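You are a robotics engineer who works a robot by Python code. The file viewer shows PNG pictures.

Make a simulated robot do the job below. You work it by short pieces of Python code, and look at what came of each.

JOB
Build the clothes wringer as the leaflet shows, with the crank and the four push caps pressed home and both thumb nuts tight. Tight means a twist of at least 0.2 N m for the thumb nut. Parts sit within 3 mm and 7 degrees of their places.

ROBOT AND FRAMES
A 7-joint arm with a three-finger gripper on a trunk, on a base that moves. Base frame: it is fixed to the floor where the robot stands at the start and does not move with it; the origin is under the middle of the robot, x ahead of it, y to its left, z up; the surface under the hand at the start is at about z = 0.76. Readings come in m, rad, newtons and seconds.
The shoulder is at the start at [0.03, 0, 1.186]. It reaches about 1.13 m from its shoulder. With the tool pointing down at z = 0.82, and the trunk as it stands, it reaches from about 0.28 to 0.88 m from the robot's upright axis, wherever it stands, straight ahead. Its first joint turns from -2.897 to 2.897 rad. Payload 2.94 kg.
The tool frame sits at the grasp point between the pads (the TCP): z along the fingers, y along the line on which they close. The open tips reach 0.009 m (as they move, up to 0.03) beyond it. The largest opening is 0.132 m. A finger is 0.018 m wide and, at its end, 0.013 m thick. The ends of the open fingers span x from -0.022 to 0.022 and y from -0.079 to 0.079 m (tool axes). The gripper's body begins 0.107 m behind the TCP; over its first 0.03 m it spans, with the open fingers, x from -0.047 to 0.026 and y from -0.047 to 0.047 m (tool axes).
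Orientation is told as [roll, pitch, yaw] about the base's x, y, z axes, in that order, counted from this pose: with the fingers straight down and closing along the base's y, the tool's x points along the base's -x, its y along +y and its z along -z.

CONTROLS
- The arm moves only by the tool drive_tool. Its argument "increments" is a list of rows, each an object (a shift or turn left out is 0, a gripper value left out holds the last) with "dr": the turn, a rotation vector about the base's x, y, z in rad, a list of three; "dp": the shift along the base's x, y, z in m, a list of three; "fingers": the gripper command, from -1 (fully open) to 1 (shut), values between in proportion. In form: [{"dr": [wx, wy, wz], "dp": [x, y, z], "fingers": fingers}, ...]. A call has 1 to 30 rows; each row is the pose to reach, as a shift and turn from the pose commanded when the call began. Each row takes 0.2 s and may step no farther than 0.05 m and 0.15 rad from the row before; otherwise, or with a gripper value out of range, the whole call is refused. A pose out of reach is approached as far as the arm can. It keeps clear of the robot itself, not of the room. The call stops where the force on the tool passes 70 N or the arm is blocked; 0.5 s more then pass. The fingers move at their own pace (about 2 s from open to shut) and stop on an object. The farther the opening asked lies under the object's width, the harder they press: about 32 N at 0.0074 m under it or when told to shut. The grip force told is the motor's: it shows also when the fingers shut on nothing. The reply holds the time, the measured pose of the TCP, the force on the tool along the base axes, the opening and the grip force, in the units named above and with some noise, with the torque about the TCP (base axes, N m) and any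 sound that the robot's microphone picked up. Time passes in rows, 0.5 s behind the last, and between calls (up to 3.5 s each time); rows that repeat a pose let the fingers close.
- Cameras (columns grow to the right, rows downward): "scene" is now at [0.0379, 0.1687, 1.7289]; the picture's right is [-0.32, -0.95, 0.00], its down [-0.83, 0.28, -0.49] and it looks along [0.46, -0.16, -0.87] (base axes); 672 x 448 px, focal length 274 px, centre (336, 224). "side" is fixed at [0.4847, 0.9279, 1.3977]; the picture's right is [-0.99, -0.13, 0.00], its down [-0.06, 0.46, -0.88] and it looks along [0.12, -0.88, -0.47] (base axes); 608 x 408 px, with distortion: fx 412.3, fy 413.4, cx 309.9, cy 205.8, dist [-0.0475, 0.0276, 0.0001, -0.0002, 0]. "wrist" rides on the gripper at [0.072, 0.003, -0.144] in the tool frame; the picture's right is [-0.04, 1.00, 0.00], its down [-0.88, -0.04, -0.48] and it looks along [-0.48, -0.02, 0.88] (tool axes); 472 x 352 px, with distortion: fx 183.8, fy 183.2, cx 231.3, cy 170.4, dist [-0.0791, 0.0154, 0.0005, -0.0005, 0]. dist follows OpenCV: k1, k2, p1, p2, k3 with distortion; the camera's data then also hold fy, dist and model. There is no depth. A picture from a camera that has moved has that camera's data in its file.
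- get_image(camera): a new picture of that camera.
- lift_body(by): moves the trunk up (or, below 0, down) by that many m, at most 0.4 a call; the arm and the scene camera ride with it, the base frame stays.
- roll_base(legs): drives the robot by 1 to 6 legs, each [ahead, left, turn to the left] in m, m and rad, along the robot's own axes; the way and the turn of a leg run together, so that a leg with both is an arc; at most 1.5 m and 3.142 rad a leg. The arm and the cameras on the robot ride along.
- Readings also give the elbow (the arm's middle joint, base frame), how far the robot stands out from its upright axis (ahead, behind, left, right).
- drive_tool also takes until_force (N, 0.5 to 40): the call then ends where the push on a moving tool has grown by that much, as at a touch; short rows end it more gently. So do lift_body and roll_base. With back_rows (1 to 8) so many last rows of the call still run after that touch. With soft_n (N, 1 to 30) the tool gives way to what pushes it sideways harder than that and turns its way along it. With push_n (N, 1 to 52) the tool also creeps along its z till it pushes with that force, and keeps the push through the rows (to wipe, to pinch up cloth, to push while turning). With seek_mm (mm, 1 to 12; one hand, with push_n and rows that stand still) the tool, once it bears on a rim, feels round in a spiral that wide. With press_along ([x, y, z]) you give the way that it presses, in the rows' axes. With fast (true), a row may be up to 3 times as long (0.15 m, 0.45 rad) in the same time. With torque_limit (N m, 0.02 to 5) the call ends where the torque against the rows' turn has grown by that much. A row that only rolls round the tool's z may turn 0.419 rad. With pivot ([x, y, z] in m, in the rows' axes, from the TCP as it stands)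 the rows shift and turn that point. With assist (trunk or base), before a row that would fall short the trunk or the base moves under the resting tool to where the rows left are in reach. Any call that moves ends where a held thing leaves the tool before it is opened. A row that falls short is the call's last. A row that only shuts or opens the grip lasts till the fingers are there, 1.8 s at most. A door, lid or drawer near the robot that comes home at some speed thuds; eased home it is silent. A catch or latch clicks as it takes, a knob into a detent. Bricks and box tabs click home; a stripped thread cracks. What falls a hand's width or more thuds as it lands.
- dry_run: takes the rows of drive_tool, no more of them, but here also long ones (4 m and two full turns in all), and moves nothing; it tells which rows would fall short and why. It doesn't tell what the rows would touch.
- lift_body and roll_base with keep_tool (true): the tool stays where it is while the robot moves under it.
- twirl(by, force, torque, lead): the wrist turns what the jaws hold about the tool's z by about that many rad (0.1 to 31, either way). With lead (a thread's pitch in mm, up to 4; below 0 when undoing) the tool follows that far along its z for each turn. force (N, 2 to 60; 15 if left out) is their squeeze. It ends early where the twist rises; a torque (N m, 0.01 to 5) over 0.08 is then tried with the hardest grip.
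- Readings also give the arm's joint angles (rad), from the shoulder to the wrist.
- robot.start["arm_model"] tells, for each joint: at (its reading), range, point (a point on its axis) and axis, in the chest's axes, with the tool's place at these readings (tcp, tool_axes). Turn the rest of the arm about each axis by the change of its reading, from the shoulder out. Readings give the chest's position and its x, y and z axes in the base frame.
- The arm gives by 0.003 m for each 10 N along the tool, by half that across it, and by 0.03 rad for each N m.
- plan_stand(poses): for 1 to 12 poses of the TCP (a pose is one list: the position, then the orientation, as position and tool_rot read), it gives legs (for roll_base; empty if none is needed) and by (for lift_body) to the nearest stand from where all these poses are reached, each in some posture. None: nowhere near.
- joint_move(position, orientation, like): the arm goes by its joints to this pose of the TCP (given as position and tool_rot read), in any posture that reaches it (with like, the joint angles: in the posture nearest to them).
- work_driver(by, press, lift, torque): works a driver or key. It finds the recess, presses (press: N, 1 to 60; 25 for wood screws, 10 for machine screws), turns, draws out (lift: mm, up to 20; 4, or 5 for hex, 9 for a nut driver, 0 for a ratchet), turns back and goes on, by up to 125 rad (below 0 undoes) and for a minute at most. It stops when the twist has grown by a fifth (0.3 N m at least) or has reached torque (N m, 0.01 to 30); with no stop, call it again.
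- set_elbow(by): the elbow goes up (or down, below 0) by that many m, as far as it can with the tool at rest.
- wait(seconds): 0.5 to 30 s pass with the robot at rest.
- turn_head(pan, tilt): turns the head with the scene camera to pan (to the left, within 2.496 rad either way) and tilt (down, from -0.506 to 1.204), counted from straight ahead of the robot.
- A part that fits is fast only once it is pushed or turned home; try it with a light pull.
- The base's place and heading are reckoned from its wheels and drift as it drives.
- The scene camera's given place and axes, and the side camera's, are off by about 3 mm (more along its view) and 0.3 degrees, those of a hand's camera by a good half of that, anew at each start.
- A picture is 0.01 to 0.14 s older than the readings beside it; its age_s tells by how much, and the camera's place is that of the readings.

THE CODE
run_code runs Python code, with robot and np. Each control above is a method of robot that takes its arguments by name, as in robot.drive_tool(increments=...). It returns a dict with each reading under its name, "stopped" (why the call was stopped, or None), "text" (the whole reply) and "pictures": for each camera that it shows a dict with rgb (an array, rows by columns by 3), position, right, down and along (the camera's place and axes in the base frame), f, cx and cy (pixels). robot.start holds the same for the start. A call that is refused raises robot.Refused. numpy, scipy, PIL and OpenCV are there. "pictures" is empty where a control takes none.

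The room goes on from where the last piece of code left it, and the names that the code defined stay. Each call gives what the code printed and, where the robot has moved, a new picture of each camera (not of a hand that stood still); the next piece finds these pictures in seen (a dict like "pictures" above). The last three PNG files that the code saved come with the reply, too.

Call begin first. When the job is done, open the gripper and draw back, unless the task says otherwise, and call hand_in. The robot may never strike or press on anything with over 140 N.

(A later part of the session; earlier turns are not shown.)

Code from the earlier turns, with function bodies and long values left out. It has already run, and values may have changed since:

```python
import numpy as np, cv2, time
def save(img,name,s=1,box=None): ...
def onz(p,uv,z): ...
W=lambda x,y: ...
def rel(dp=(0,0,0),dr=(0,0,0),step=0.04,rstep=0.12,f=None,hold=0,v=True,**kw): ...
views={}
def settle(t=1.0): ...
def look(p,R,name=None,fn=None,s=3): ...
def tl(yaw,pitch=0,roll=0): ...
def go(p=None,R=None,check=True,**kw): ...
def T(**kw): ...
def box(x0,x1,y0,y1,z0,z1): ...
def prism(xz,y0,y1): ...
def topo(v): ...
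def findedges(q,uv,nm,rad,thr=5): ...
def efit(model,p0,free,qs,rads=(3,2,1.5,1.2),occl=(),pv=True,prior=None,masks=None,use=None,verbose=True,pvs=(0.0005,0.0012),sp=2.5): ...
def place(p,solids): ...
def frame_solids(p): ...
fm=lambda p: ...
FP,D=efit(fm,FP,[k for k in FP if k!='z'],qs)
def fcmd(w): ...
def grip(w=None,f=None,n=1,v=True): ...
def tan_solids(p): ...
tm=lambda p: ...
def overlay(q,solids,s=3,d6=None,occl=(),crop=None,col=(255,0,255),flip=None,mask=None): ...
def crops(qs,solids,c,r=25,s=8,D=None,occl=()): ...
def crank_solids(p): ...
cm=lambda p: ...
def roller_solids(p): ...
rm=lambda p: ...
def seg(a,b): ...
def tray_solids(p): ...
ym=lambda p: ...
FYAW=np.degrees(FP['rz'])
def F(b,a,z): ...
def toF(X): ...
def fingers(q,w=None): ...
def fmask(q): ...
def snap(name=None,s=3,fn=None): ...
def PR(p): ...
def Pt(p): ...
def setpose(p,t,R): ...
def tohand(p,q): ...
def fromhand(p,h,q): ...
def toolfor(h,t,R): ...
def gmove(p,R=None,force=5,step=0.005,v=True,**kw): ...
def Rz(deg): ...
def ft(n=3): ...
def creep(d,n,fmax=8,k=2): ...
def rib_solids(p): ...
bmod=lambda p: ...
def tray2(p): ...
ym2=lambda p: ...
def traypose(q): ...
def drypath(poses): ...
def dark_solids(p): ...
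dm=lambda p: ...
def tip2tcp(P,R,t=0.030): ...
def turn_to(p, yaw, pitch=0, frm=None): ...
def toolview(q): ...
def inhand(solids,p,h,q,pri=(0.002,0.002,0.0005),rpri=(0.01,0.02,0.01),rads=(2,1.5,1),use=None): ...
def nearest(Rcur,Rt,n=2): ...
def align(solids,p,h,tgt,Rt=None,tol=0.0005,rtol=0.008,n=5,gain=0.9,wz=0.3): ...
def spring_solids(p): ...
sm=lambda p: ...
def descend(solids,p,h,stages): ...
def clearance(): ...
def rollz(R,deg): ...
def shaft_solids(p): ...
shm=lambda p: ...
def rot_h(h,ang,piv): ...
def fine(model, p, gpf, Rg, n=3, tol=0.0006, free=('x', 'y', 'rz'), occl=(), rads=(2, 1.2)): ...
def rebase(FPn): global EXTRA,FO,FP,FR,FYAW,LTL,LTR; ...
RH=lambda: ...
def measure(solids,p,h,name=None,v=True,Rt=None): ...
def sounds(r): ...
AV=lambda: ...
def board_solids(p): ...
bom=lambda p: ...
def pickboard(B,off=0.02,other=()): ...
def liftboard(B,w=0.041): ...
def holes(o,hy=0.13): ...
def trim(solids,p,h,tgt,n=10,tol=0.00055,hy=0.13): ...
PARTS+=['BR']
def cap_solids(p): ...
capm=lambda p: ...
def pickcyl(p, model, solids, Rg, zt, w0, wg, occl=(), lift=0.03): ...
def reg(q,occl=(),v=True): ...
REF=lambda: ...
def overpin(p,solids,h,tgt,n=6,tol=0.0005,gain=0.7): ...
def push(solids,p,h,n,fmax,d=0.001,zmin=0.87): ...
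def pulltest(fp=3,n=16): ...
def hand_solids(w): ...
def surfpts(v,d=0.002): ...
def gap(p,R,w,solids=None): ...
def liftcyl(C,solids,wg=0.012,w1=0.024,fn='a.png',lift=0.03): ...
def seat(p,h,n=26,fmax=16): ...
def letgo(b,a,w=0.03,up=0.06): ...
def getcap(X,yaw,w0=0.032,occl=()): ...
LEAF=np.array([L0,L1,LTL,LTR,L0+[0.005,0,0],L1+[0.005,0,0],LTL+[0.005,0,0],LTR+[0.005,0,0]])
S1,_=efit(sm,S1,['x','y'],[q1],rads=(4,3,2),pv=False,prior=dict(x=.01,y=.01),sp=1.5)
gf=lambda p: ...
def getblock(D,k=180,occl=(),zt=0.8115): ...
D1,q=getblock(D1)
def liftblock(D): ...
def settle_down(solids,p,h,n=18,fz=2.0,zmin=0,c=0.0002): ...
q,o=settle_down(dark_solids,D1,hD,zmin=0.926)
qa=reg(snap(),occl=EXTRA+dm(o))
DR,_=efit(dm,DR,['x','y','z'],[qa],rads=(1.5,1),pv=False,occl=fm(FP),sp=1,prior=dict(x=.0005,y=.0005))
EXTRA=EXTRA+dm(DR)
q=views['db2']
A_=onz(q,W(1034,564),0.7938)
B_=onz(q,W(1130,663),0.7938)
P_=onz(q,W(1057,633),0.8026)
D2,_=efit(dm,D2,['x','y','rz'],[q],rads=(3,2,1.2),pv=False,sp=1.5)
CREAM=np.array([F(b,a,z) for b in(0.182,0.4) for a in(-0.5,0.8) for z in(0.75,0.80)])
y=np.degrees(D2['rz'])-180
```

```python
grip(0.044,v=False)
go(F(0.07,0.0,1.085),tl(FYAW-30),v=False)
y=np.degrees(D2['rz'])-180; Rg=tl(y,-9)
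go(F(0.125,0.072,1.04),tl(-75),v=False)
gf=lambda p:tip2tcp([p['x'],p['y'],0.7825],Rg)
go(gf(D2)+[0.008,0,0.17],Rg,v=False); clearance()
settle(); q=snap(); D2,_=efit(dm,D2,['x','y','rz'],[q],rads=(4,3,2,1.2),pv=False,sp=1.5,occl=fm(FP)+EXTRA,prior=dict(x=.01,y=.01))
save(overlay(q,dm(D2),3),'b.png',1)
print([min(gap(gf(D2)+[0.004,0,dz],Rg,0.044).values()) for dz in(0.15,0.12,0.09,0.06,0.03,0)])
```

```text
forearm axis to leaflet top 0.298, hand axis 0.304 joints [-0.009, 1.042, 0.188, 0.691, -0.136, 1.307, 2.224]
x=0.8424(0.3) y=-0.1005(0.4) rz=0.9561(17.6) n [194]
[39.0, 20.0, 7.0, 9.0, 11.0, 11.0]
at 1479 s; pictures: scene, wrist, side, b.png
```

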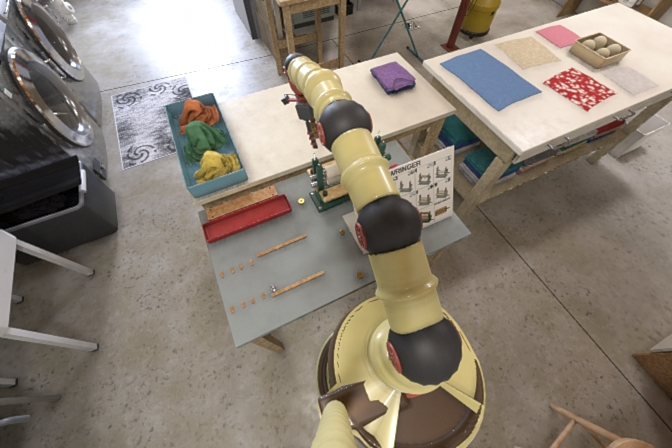

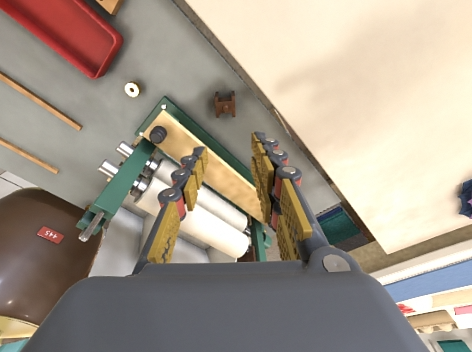

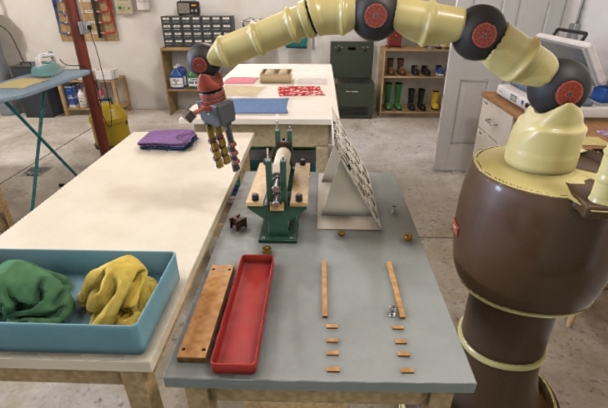

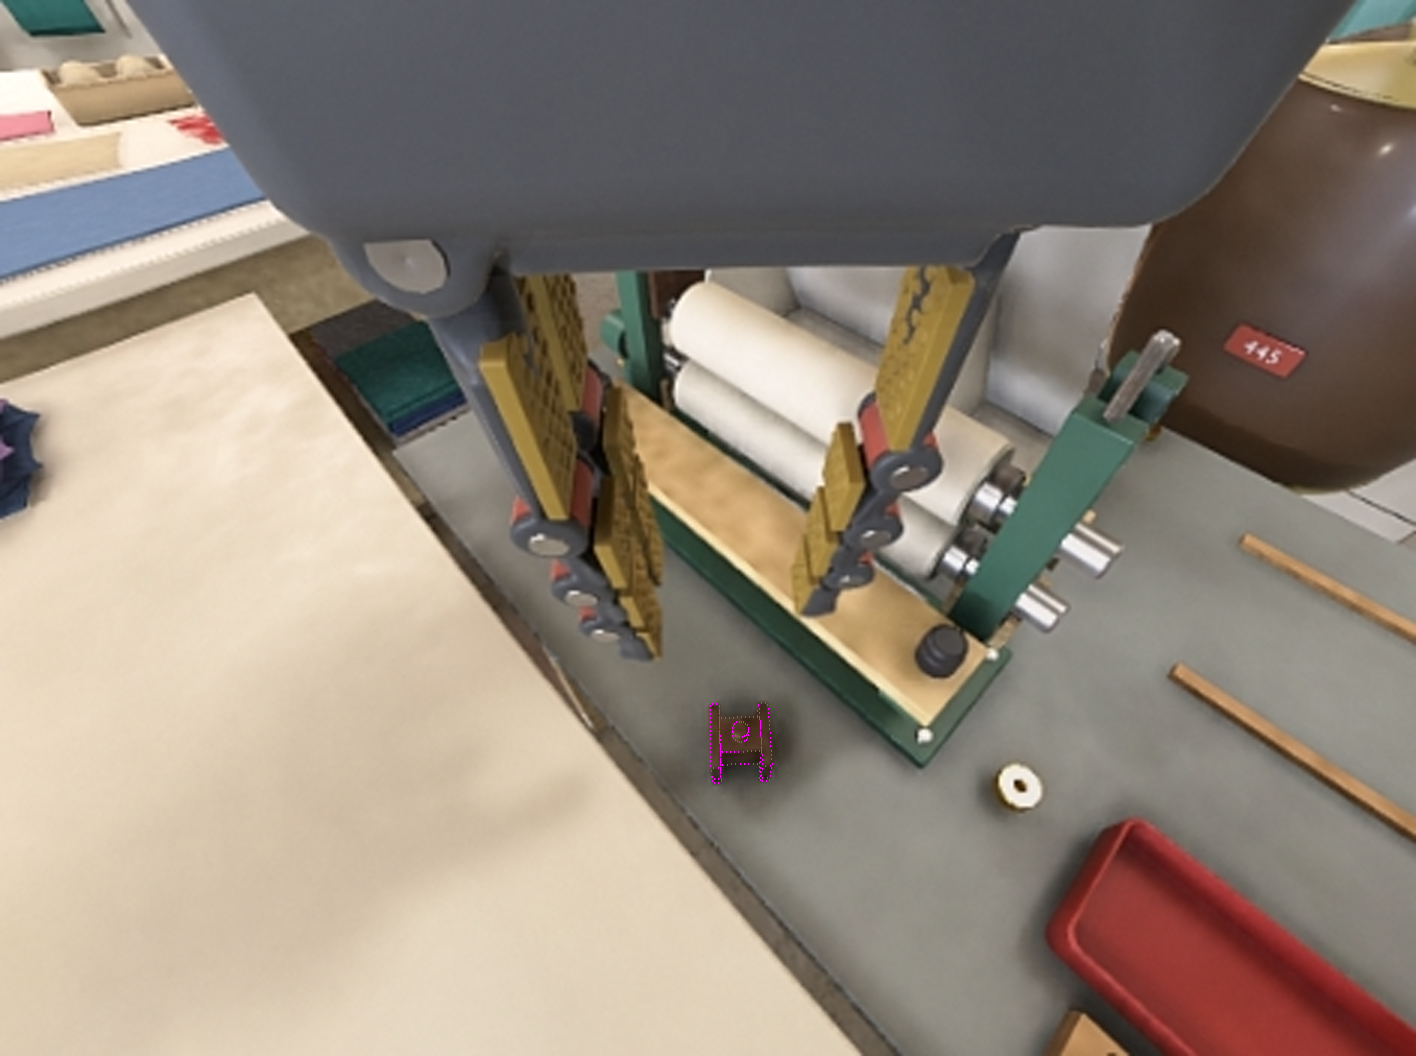

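```python
r=gmove(gf(D2)+[0.006,0,0.04],Rg,force=3,step=0.005,v=False); assert not r['stopped']
oc=fm(FP)+EXTRA
D2,q=fine(dm,D2,lambda p:gf(p)+[0,0,0.028],Rg,n=2,tol=0.001,occl=oc)
y=np.degrees(D2['rz'])-180; Rg=tl(y,-9); print(y)
D2,q=fine(dm,D2,gf,Rg,n=3,tol=0.0008,occl=oc); print(ft(1))
save(crops([q],dm(D2),Pt(D2)+[0,0,0.02],r=45,s=6),'a.png',1)
```

```text
err mm [ -5.    0.1 -12. ] mrad [ 3. -1.  3.]
err mm [ 0.3 -0.6 -0.3] mrad [ 4. -0.  2.]
-124.00872582041887
err mm [  0.3  -0.6 -28.3] mrad [ 4. -0.  2.]
err mm [-0.3  0.3  0.5] mrad [ 4. -1.  3.]
(array([0.2178, 0.0552, 0.13  ]), array([-0.021 , -0.0076,  0.    ]))
at 1493 s; pictures: scene, wrist, side, a.png
```

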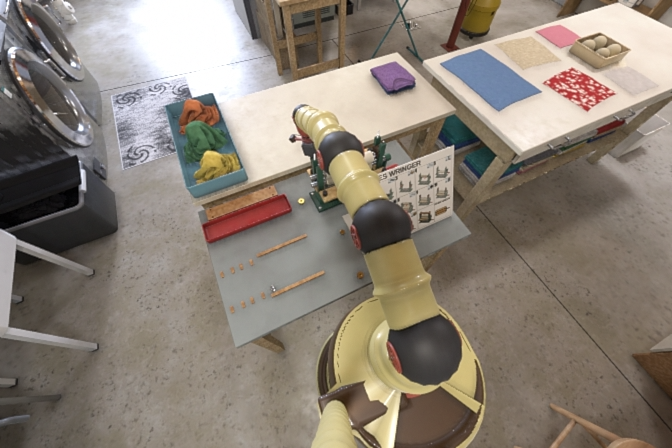

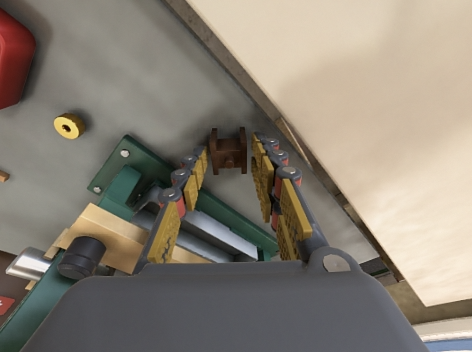

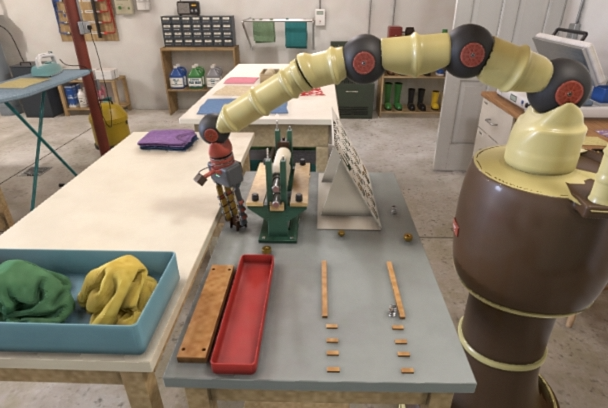

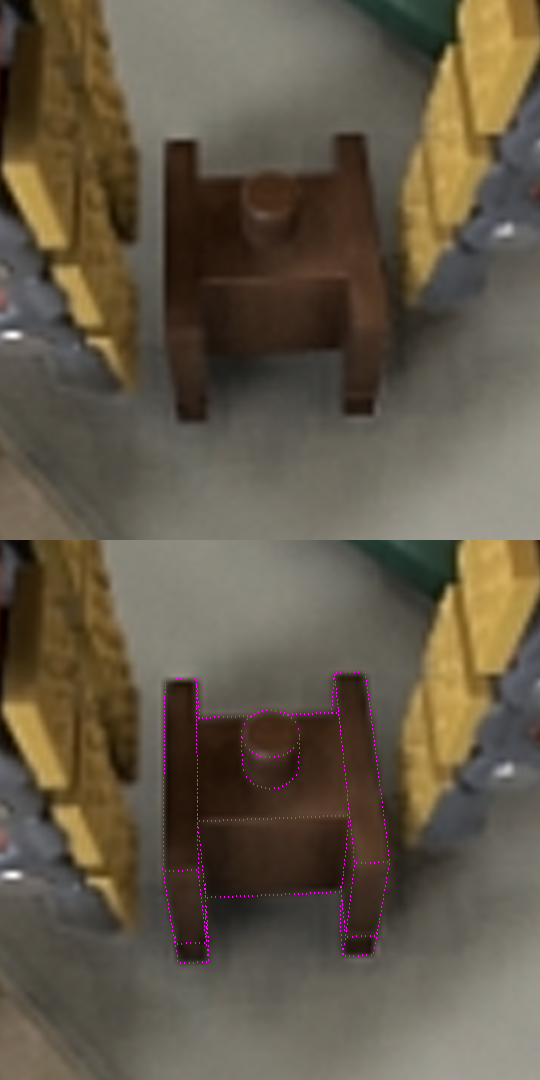

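```python
hD=liftblock(D2)
r=gmove(gf(D2)+[0.006,0,0.05],Rg,force=3,step=0.004,v=False); assert not r['stopped']
r=gmove(gf(D2)+[0.008,0,0.17],Rg,force=3,step=0.005,v=False); assert not r['stopped']
go(F(0.125,0.08,1.06),tl(-100,-5),v=False)
go(F(0.07,0.11,1.11),tl(-40,-9),v=False)
Rp=tl(FYAW,-9)
go(F(0,0.13,1.055)-Rp@hD[0],Rp,v=False)
settle(); q=snap(); hD=inhand(dark_solids,D2,hD,q,pri=(0.001,0.0005,0.0005),rpri=(0.01,0.02,0.02),rads=(2,1.2))
q,o=align(dark_solids,D2,hD,F(0,0.1301,1.04),n=3,tol=0.0007,rtol=0.012)
save(crops([q],dm(o)+fm(FP),Pt(o),r=60,s=6),'a.png',1)
```

```text
p [ 0.8455 -0.0958  0.8123] rpy [-0.004 -0.155 -2.168] F [-1.1, 0.1, -0.3] T [-0.01, -0.02, -0.01] w 0.0349 24.7 stop: None ['mean force: [0.25, 0.16, -0.08]', "joints allow a turn about the tool's z of: [0.698, -5.236]"]
[ 0.0034 -0.0013  0.0524]
x=0.0027(0.3) y=-0.0002(0.2) z=0.0525(0.4) rx=-0.0006(7.8) ry=0.0037(10.6) rz=-0.0054(7.4) n [256]
[[ 0.987 -0.005 -0.158]
 [-0.005 -1.    -0.004]
 [-0.158  0.005 -0.987]]
x=0.0027(0.3) y=-0.0001(0.2) z=0.0527(0.4) rx=0.0002(6.4) ry=-0.0004(10.3) rz=0.0067(7.3) n [256]
obj in frame [0.0001 0.1295 1.0543] rot mrad [ 5. -2. -6.] F [-0.   0.1 -0.2] T [0.   0.01 0.  ]
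obj in frame [0.0002 0.1311 1.0403] rot mrad [3. 0. 2.] F [ 0.4 -0.1  0. ] T [0.   0.02 0.01]
obj in frame [0.0003 0.1295 1.0395] rot mrad [3. 0. 2.] F [ 0.1 -0.1 -0.1] T [ 0.03  0.01 -0.01]
at 1516 s; pictures: scene, wrist, side, a.png
```

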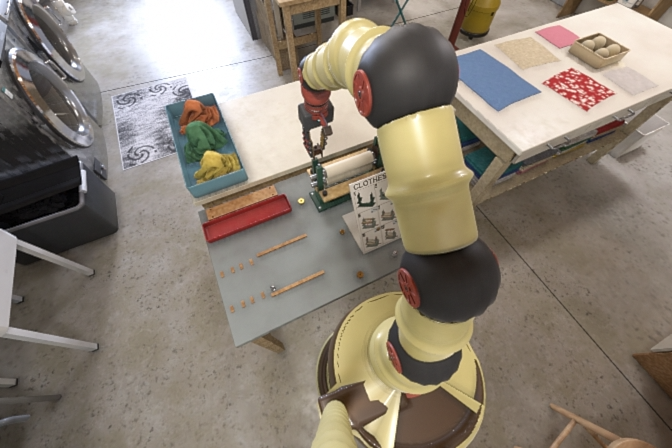

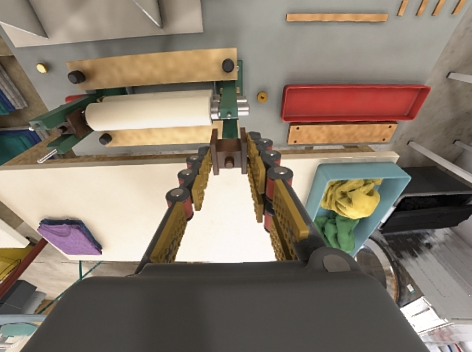

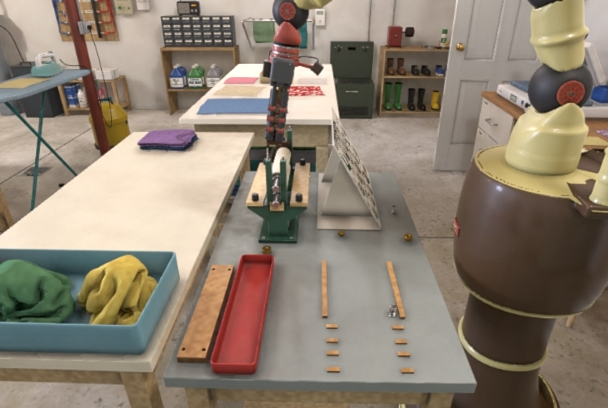

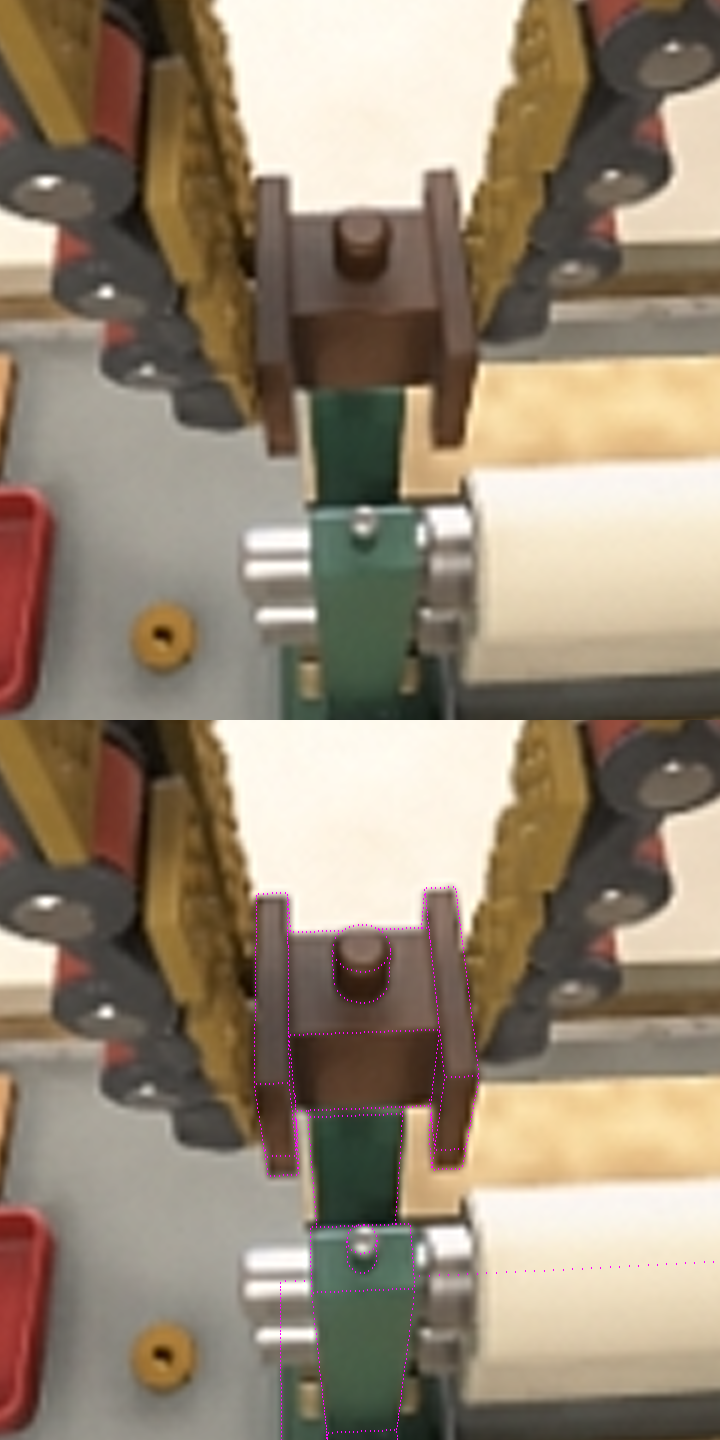

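```python
ok,q,o=descend(dark_solids,D2,hD,[(1.005,0.003,2.5)])
q,o=overpin(D2,dark_solids,hD,[0,0.1301,1.004],n=4,tol=0.0005)
ok,q,o=descend(dark_solids,D2,hD,[(0.996,0.001,2.5),(0.988,0.001,2.5),(0.975,0.002,2.5),(0.955,0.002,2.5),(0.94,0.002,2.5)]); print(ok)
if ok: q,o=settle_down(dark_solids,D2,hD,zmin=0.926)
save(crops([q],dm(o)+fm(FP),Pt(o),r=60,s=6),'a.png',1)
```

```text
obj in frame [0.0002 0.1294 1.0043] rot mrad [2. 0. 2.] F [-0.5  0.1 -0.4] T [ 0.02 -0.01  0.04]
obj in frame [0.0002 0.1294 1.0043] rot mrad [2. 0. 2.] F [-0.   0.2  0. ] T [ 0.01 -0.01  0.03]
obj in frame [0.0002 0.1298 1.0044] rot mrad [1. 0. 2.] F [ 0.  0. -0.] T [0.03 0.02 0.01]
obj in frame [0.     0.1306 0.9968] rot mrad [3. 1. 2.] F [-0.4 -0.3 -0.1] T [ 0.02 -0.01  0.02]
obj in frame [0.0005 0.1303 0.9877] rot mrad [3. 1. 2.] F [ 0.3 -0.  -0.2] T [-0.   -0.01 -0.01]
obj in frame [0.0002 0.1305 0.9739] rot mrad [3. 1. 2.] F [ 0.4 -0.2 -0.2] T [-0.04 -0.01  0.02]
obj in frame [0.0005 0.1298 0.956 ] rot mrad [4. 4. 2.] F [-2.5 -0.1 -0.5] T [ 0.03  0.1  -0.06]
obj in frame [0.0005 0.13   0.9396] rot mrad [2. 2. 2.] F [-0.1 -0.  -0.3] T [ 0.01 -0.02 -0.04]
True
obj in frame [0.0001 0.1294 0.9387] rot mrad [3. 2. 2.] F [ 0.2 -0.1  0. ] T [-0.01  0.02 -0.04]
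obj in frame [0.     0.1297 0.9377] rot mrad [3. 2. 2.] F [-0.1  0.  -0.3] T [0.01 0.04 0.01]
obj in frame [0.0006 0.1298 0.9369] rot mrad [3. 3. 2.] F [-0.4 -0.  -0.2] T [-0.02  0.04  0.  ]
obj in frame [0.0006 0.1301 0.9358] rot mrad [2. 2. 2.] F [-0.2 -0.2 -0.2] T [ 0.03 -0.04 -0.02]
obj in frame [-0.      0.1295  0.9355] rot mrad [3. 2. 2.] F [-0.1  0.2 -0.2] T [-0.05  0.03  0.01]
obj in frame [0.0006 0.1296 0.9332] rot mrad [4. 2. 2.] F [-0.9  0.4  1. ] T [0.05 0.05 0.  ]
obj in frame [0.0005 0.1299 0.9326] rot mrad [3. 2. 2.] F [-0.3 -0.3  0.1] T [ 0.04  0.02 -0.02]
obj in frame [0.0006 0.1303 0.9314] rot mrad [2. 2. 2.] F [ 0.2 -0.1 -0.2] T [-0.02 -0.01  0.03]
obj in frame [0.0006 0.13   0.9312] rot mrad [2. 3. 2.] F [-1.   0.3  1.7] T [-0.01  0.04 -0.03]
obj in frame [0.0006 0.13   0.9312] rot mrad [1. 2. 2.] F [-1.2 -0.6  3.7] T [-0.08  0.03 -0.01]
at 1550 s; pictures: scene, wrist, side, a.png
```

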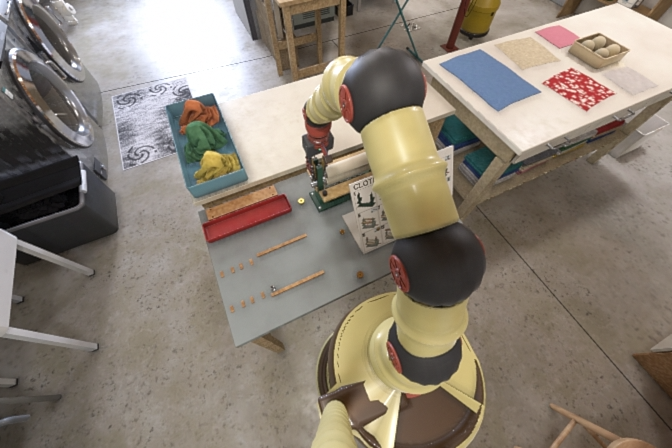

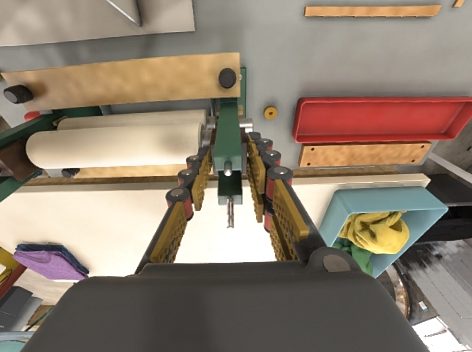

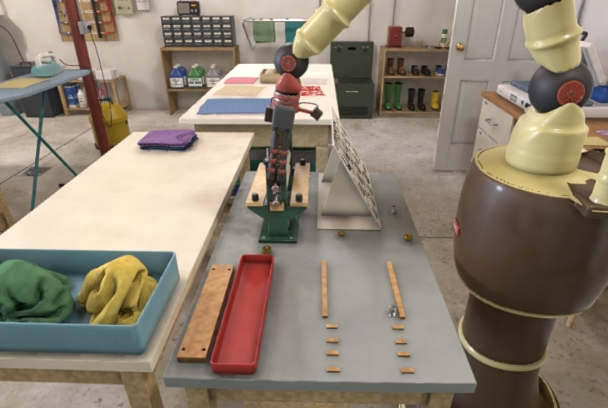

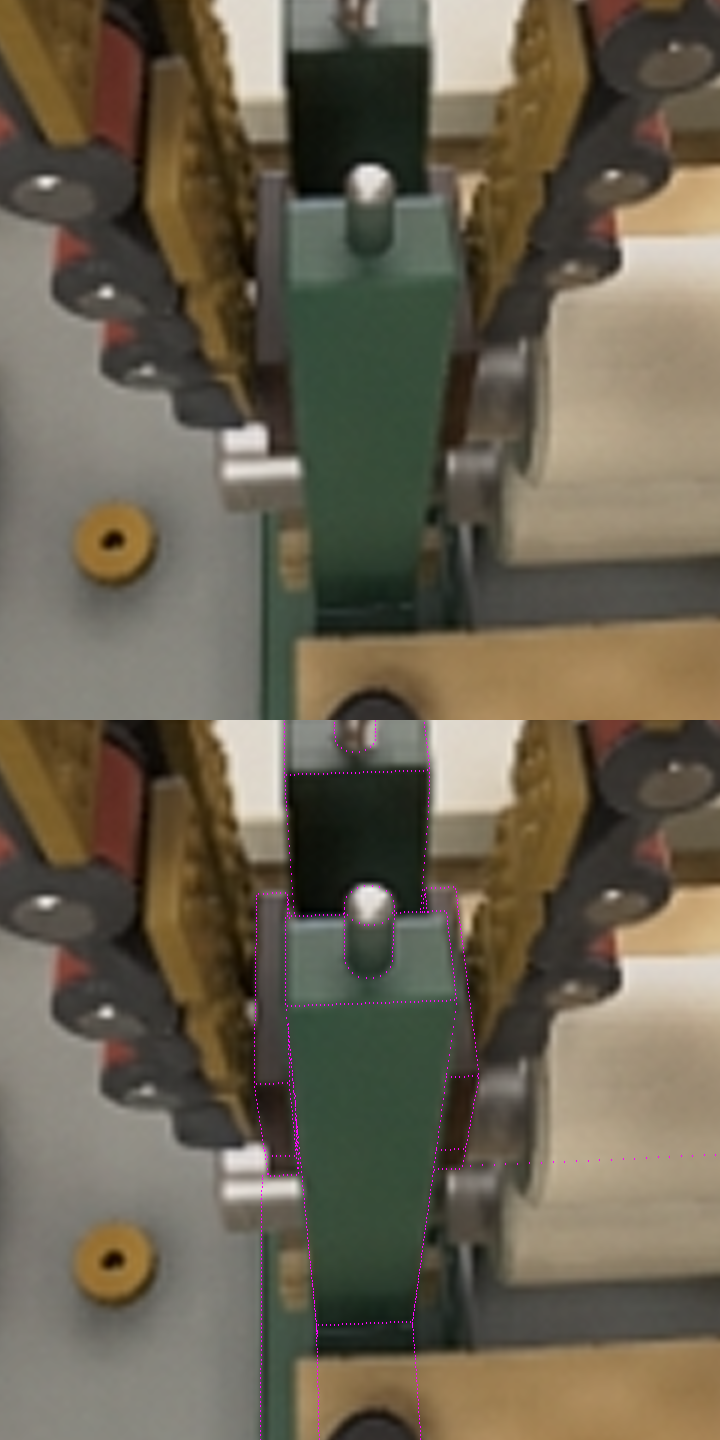

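```python
rel([0,0,0.001],v=False)
grip(0.040,n=2); print(ft(1))
r=rel([0,0,0.09],step=0.004,until_force=4,v=False)
DL=dict(o); DL.update(rx=0,ry=0)
settle(); qa=reg(snap(),occl=EXTRA+dm(DL))
go(F(0,0.17,1.085),tl(FYAW-45),v=False)
grip(0.07,v=False)
Rv=tl(FYAW-90,-15)
p=F(0,0.20,1.0); print(gap(p,Rv,0.07))
go(F(0,0.20,1.07),Rv,v=False)
qb=reg(look(p,Rv,'dl'),occl=EXTRA+dm(DL))
DL,_=efit(dm,DL,['x','y','z','rz'],[qa,qb],rads=(1.5,1),pv=False,occl=fm(FP)+EXTRA,sp=1,prior=dict(x=.001,y=.001)); print(toF(Pt(DL)))
save(crops([qa,qb],dm(DL)+fm(FP),Pt(DL)+[0,0,0.03],r=50,s=8),'a.png',1)
```

```text
p [ 0.7043 -0.0588  0.9835] rpy [-0.001 -0.157  0.123] F [0.9, 0.2, 0.6] T [0.0, 0.0, -0.01] w 0.0402 0.1 stop: None ['mean force: [-0.23, 0.62, 1.41]', "joints allow a turn about the tool's z of: [3.142, -2.793]"]
(array([-0.3184,  0.9834,  0.63  ]), array([0.0023, 0.0199, 0.02  ]))
reg dTCP mm [-0.7  0.4 -0.1] mrad [-0.  -1.4 -2. ]
{'two': 29.0, 'thumb': 42.0, 'two_up': 49.0, 'thumb_up': 58.0, 'palm': 78.0, 'body': 103.0, 'cam': 118.0}
reg dTCP mm [0.5 0.8 0.1] mrad [ 1.2  0.4 -1.7]
x=0.7098(0.1) y=-0.0577(0.1) z=0.9309(0.2) rz=-3.0335(7.4) n [227, 270]
[0.0008 0.1296 0.9309]
at 1565 s; pictures: scene, wrist, side, a.png
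```

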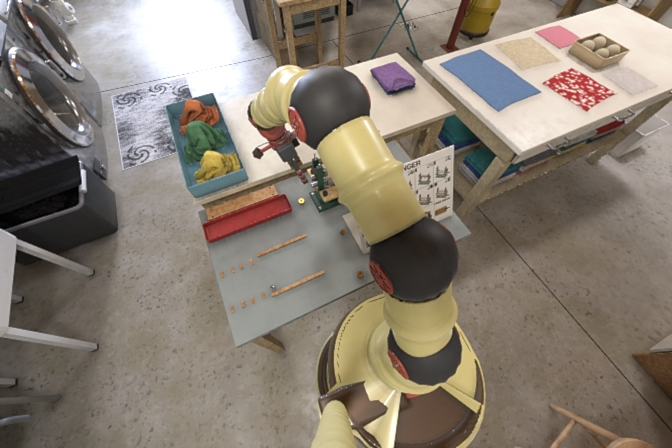

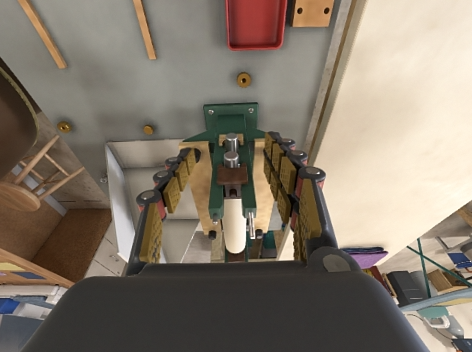

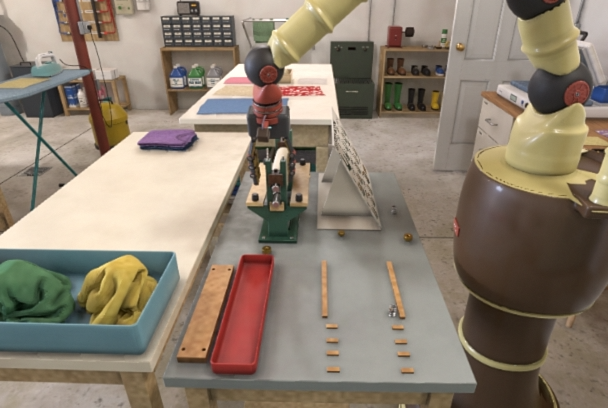

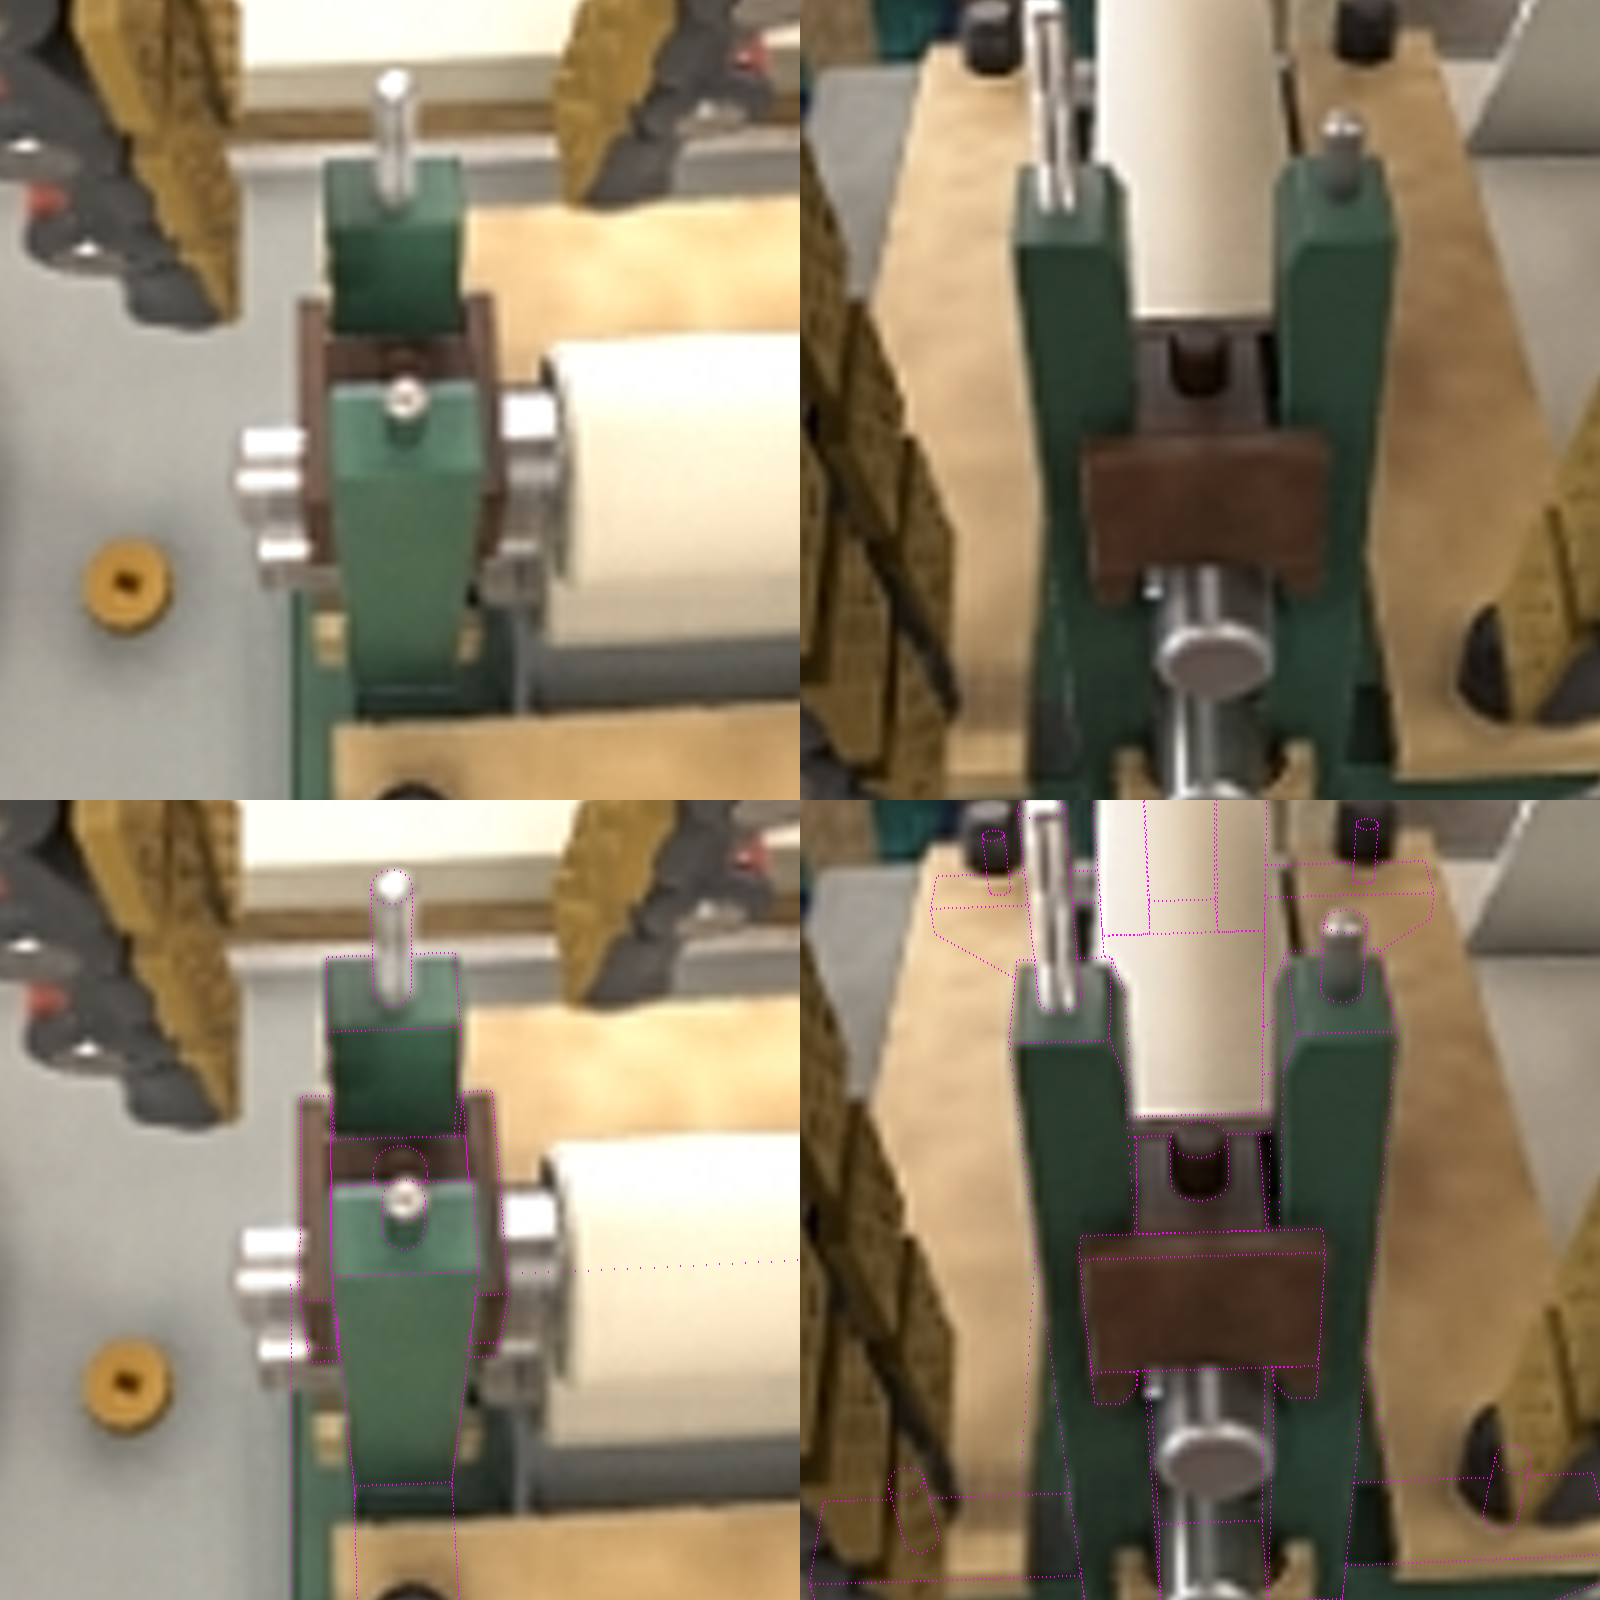

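```python
EXTRA=EXTRA+dm(DL); PARTS.append('DL')
go(F(0,0.20,1.08),Rv,v=False)
go([0.58,0.12,1.08],tl(-30),v=False)
CAMT=np.array([0.072,0.003,-0.144])
def campose(X,yaw,pitch,d,ang):
    R=tl(yaw,pitch); fw=Rz(yaw)@[1,0,0]
    c=np.array(X)-d*(np.sin(np.radians(ang))*fw-np.cos(np.radians(ang))*np.array([0,0,1.]))
    return c-R@CAMT,R
TABLE=box(0.25,0.95,-0.7,0.5,0.70,0.76)
for yaw in(-80,-50,0,50,90):
    p,R=campose([S1['x'],S1['y'],0.771],yaw,-55,0.115,52); print(yaw,p,gap(p,R,0.07,[TABLE,LEAF]+sm(S1)))
    drypath([(p+[0,0,0.1],R),(p,R)])
print(list(views))
```

```text
-80 [0.4048 0.1467 0.8182] {'two': 23.0, 'thumb': 33.0, 'two_up': 41.0, 'thumb_up': 51.0, 'palm': 76.0, 'body': 73.0, 'cam': 56.0}
4 every row is in reach
-50 [0.4376 0.1603 0.8182] {'two': 23.0, 'thumb': 33.0, 'two_up': 41.0, 'thumb_up': 51.0, 'palm': 76.0, 'body': 73.0, 'cam': 56.0}
4 every row is in reach
0 [0.4644 0.2118 0.8182] {'two': 23.0, 'thumb': 33.0, 'two_up': 41.0, 'thumb_up': 51.0, 'palm': 76.0, 'body': 73.0, 'cam': 56.0}
4 every row is in reach
50 [0.4422 0.2655 0.8182] {'two': 23.0, 'thumb': 33.0, 'two_up': 41.0, 'thumb_up': 51.0, 'palm': 76.0, 'body': 73.0, 'cam': 56.0}
5 every row is in reach
90 [0.3988 0.2834 0.8182] {'two': 23.0, 'thumb': 33.0, 'two_up': 41.0, 'thumb_up': 51.0, 'palm': 76.0, 'body': 73.0, 'cam': 56.0}
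6 every row is in reach
['g0', 'g1', 'g2', 'g3', 'g4', 'g4b', 'g5', 'g6', 'g6b', 'g7', 'g8', 'g9', 'w80', 'v13', 'w60', 'v15', 'w45', 'v17', 'w30', 'v19', 'w15', 'v21', 'w0', 'v23', 'b0', 'b1', 'b2', 'b3', 'b4', 'b5', 'l1', 'l2', 'l3', 'l4', 'l5', 'l6', 'l7', 'l8', 'l9', 'l10', 't0', 't1', 't2', 't3', 't4', 't5', 't6', 't7', 't8', 't9', 't10', 'k0', 'k1', 'k2', 'k3', 'v55', 'v56', 'v57', 'v58', 'v59', 'v60', 'v61', 'v62', 'v63', 'v64', 'v65', 'v66', 'v67', 'k5', 'm0', 'm1', 'm2', 'm3', 'v73', 'v74', 'v75', 'v76', 'v77', 'v78', 'v79', 'v80', 'v81', 'v82', 'k6', 'r0', 'r1', 'r2', 'r3', 'v88', 'v89', 'v90', 'v91', 'v92', 'v93', 'v94', 'v95', 'v96', 'v97', 'v98', 'v99', 'v100', 'v101', 'v102', 'v103', 'r5', 'r6', 'r7', 'r8', 'c0', 'c1', 'c2', 'c3', 'c4', 'c5', 'v114', 'v115', 'v116', 'v117', 'c6', 'c7', 'c8', 'c9', 'c10', 'v123', 'v124', 'v125', 'v126', 'v127', 'v128', 'v129', 'v130', 'v131', 'v132', 'v133', 'v134', 'v135', 'v136', 'v137', 'v138', 'v139', 'v140', 'v141', 'v142', 'v143', 'v144', 'v145', 'v146', 'v147', 'v148', 'v149', 'v150', 'v151', 'v152', 'c11', 'v154', 'v155', 'v156', 'v157', 'v158', 'v159', 'v160', 'v161', 'v162', 'v163', 'v164', 'c12', 'c13', 'v167', 'v168', 'v169', 'v170', 'n0', 'n1', 'n2', 'v174', 'v175', 'v176', 'v177', 'v178', 'v179', 'v180', 'v181', 'v182', 'v183', 'v184', 'v185', 'v186', 'v187', 'v188', 'v189', 'v190', 'v191', 'v192', 'v193', 'v194', 'v195', 'v196', 'v197', 'v198', 'v199', 'v200', 'v201', 'v202', 'n5', 'v204', 'v205', 'v206', 'v207', 'v208', 'v209', 'v210', 'v211', 'v212', 'v213', 'v214', 'v215', 'v216', 'v217', 'v218', 'v219', 'v220', 'v221', 'v222', 'v223', 'v224', 'v225', 'v226', 'v227', 'v228', 'v229', 'v230', 'v231', 'v232', 'v233', 'v234', 'v235', 'v236', 'v237', 'v238', 'v239', 'v240', 'v241', 'v242', 'v243', 'v244', 'v245',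 'v246', 'v247', 'v248', 'v249', 'v250', 'v251', 'v252', 'v253', 'v254', 'v255', 'v256', 'v257', 'v258', 'v259', 'v260', 'v261', 'v262', 'v263', 'v264', 'v265', 'v266', 'v267', 'v268', 'v269', 'v270', 'v271', 'v272', 'v273', 'd1', 'v275', 'v276', 'v277', 'v278', 'v279', 'v280', 'v281', 'v282', 'v283', 'v284', 'v285', 'v286', 'v287', 'v288', 'v289', 'v290', 'v291', 'v292', 'stud_l', 'v294', 'v295', 'v296', 'v297', 'v298', 'v299', 'v300', 'v301', 'v302', 'v303', 'v304', 'v305', 'v306', 'v307', 'v308', 'v309', 'v310', 'v311', 'v312', 'v313', 'stud_l2', 'v315', 'v316', 'v317', 'v318', 'v319', 'db2', 'v321', 'v322', 'v323', 'v324', 'v325', 'v326', 'v327', 'stud_r', 'v329', 'v330', 'v331', 'v332', 'v333', 'v334', 'v335', 'v336', 'v337', 'v338', 'v339', 'v340', 'v341', 'v342', 'v343', 'v344', 'v345', 'v346', 'v347', 'v348', 'v349', 'stud_r2', 'v351', 'v352', 'v353', 'e1', 'v355', 'v356', 'v357', 'v358', 'v359', 'v360', 'sp2', 'v362', 'v363', 'v364', 'v365', 'v366', 'v367', 'v368', 'v369', 'v370', 'v371', 'v372', 'v373', 'v374', 'v375', 'v376', 'v377', 'v378', 'v379', 'v380', 'v381', 'v382', 'v383', 'v384', 'v385', 'v386', 'v387', 'v388', 'v389', 'v390', 'v391', 'u1', 'v393', 'v394', 'v395', 'v396', 'v397', 'v398', 'v399', 'v400', 'v401', 'v402', 'v403', 'v404', 'v405', 'v406', 'v407', 'v408', 'v409', 'v410', 'v411', 'v412', 'v413', 'v414', 'v415', 'v416', 'v417', 'v418', 'v419', 'v420', 'v421', 'v422', 'x', 'v424', 'v425', 'v426', 'v427', 'v428', 'v429', 'v430', 'v431', 'v432', 'v433', 'v434', 'v435', 'v436', 'v437', 'v438', 'v439', 'v440', 'v441', 'v442', 'v443', 'v444', 'v445', 'v446', 'v447', 'v448', 'v449', 'v450', 'v451', 'v452', 'v453', 'v454', 'v455', 'v456', 'v457', 'v458', 'v459', 'v460', 'v461', 'v462', 'v463', 'v464', 'v465', 'v466', 'v467', 'v468', 'v469', 'v470', 'v471',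 'v472', 'v473', 'v474', 'v475', 'v476', 'v477', 'v478', 'v479', 'v480', 'v481', 'v482', 'v483', 'v484', 'v485', 'v486', 'dl']
at 1568 s; pictures: scene, wrist, side
```

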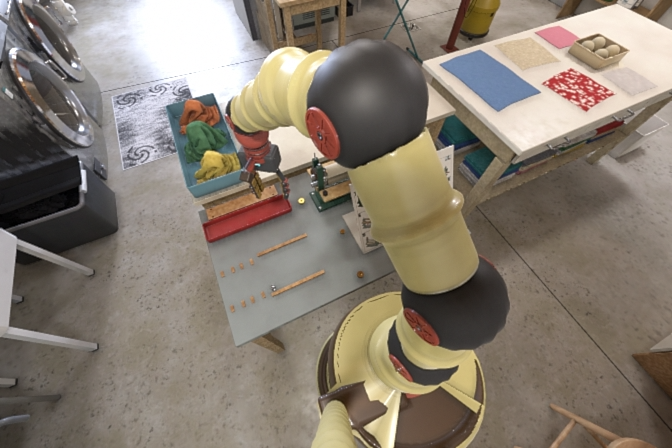

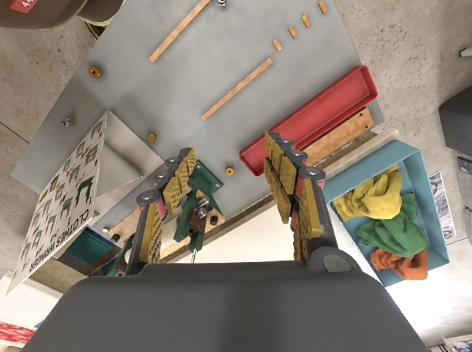

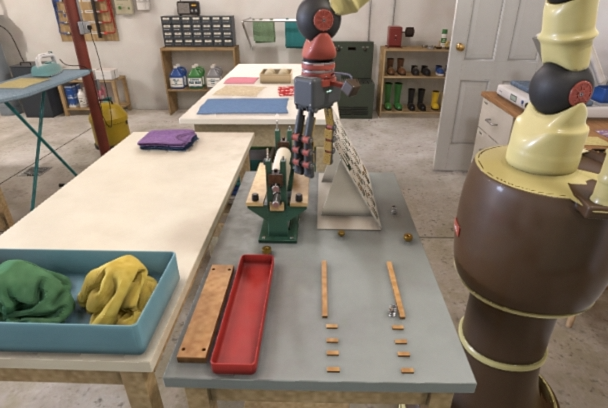

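```python
p,R=campose([S1['x'],S1['y'],0.771],-80,-55,0.115,52)
go([0.47,0.14,1.0],tl(-70,-25),v=False)
go(p+[0,0,0.06],R,v=False)
r=gmove(p,R,force=3,step=0.005,v=False); settle(1); qa=snap('s1')
p2,R2=campose([S1['x'],S1['y'],0.771],-80,-55,0.12,50)
p2=p+Rz(-80)@[-0.05,0,0]
r=gmove(p2,R,force=3,step=0.005,v=False); settle(1); qb=snap('s2')
save(crops([qa,qb],sm(S1),Pt(S1)+[0,0,0.012],r=28,s=12),'a.png',1)
```

```text
at 1578 s; pictures: scene, wrist, side, a.png
```

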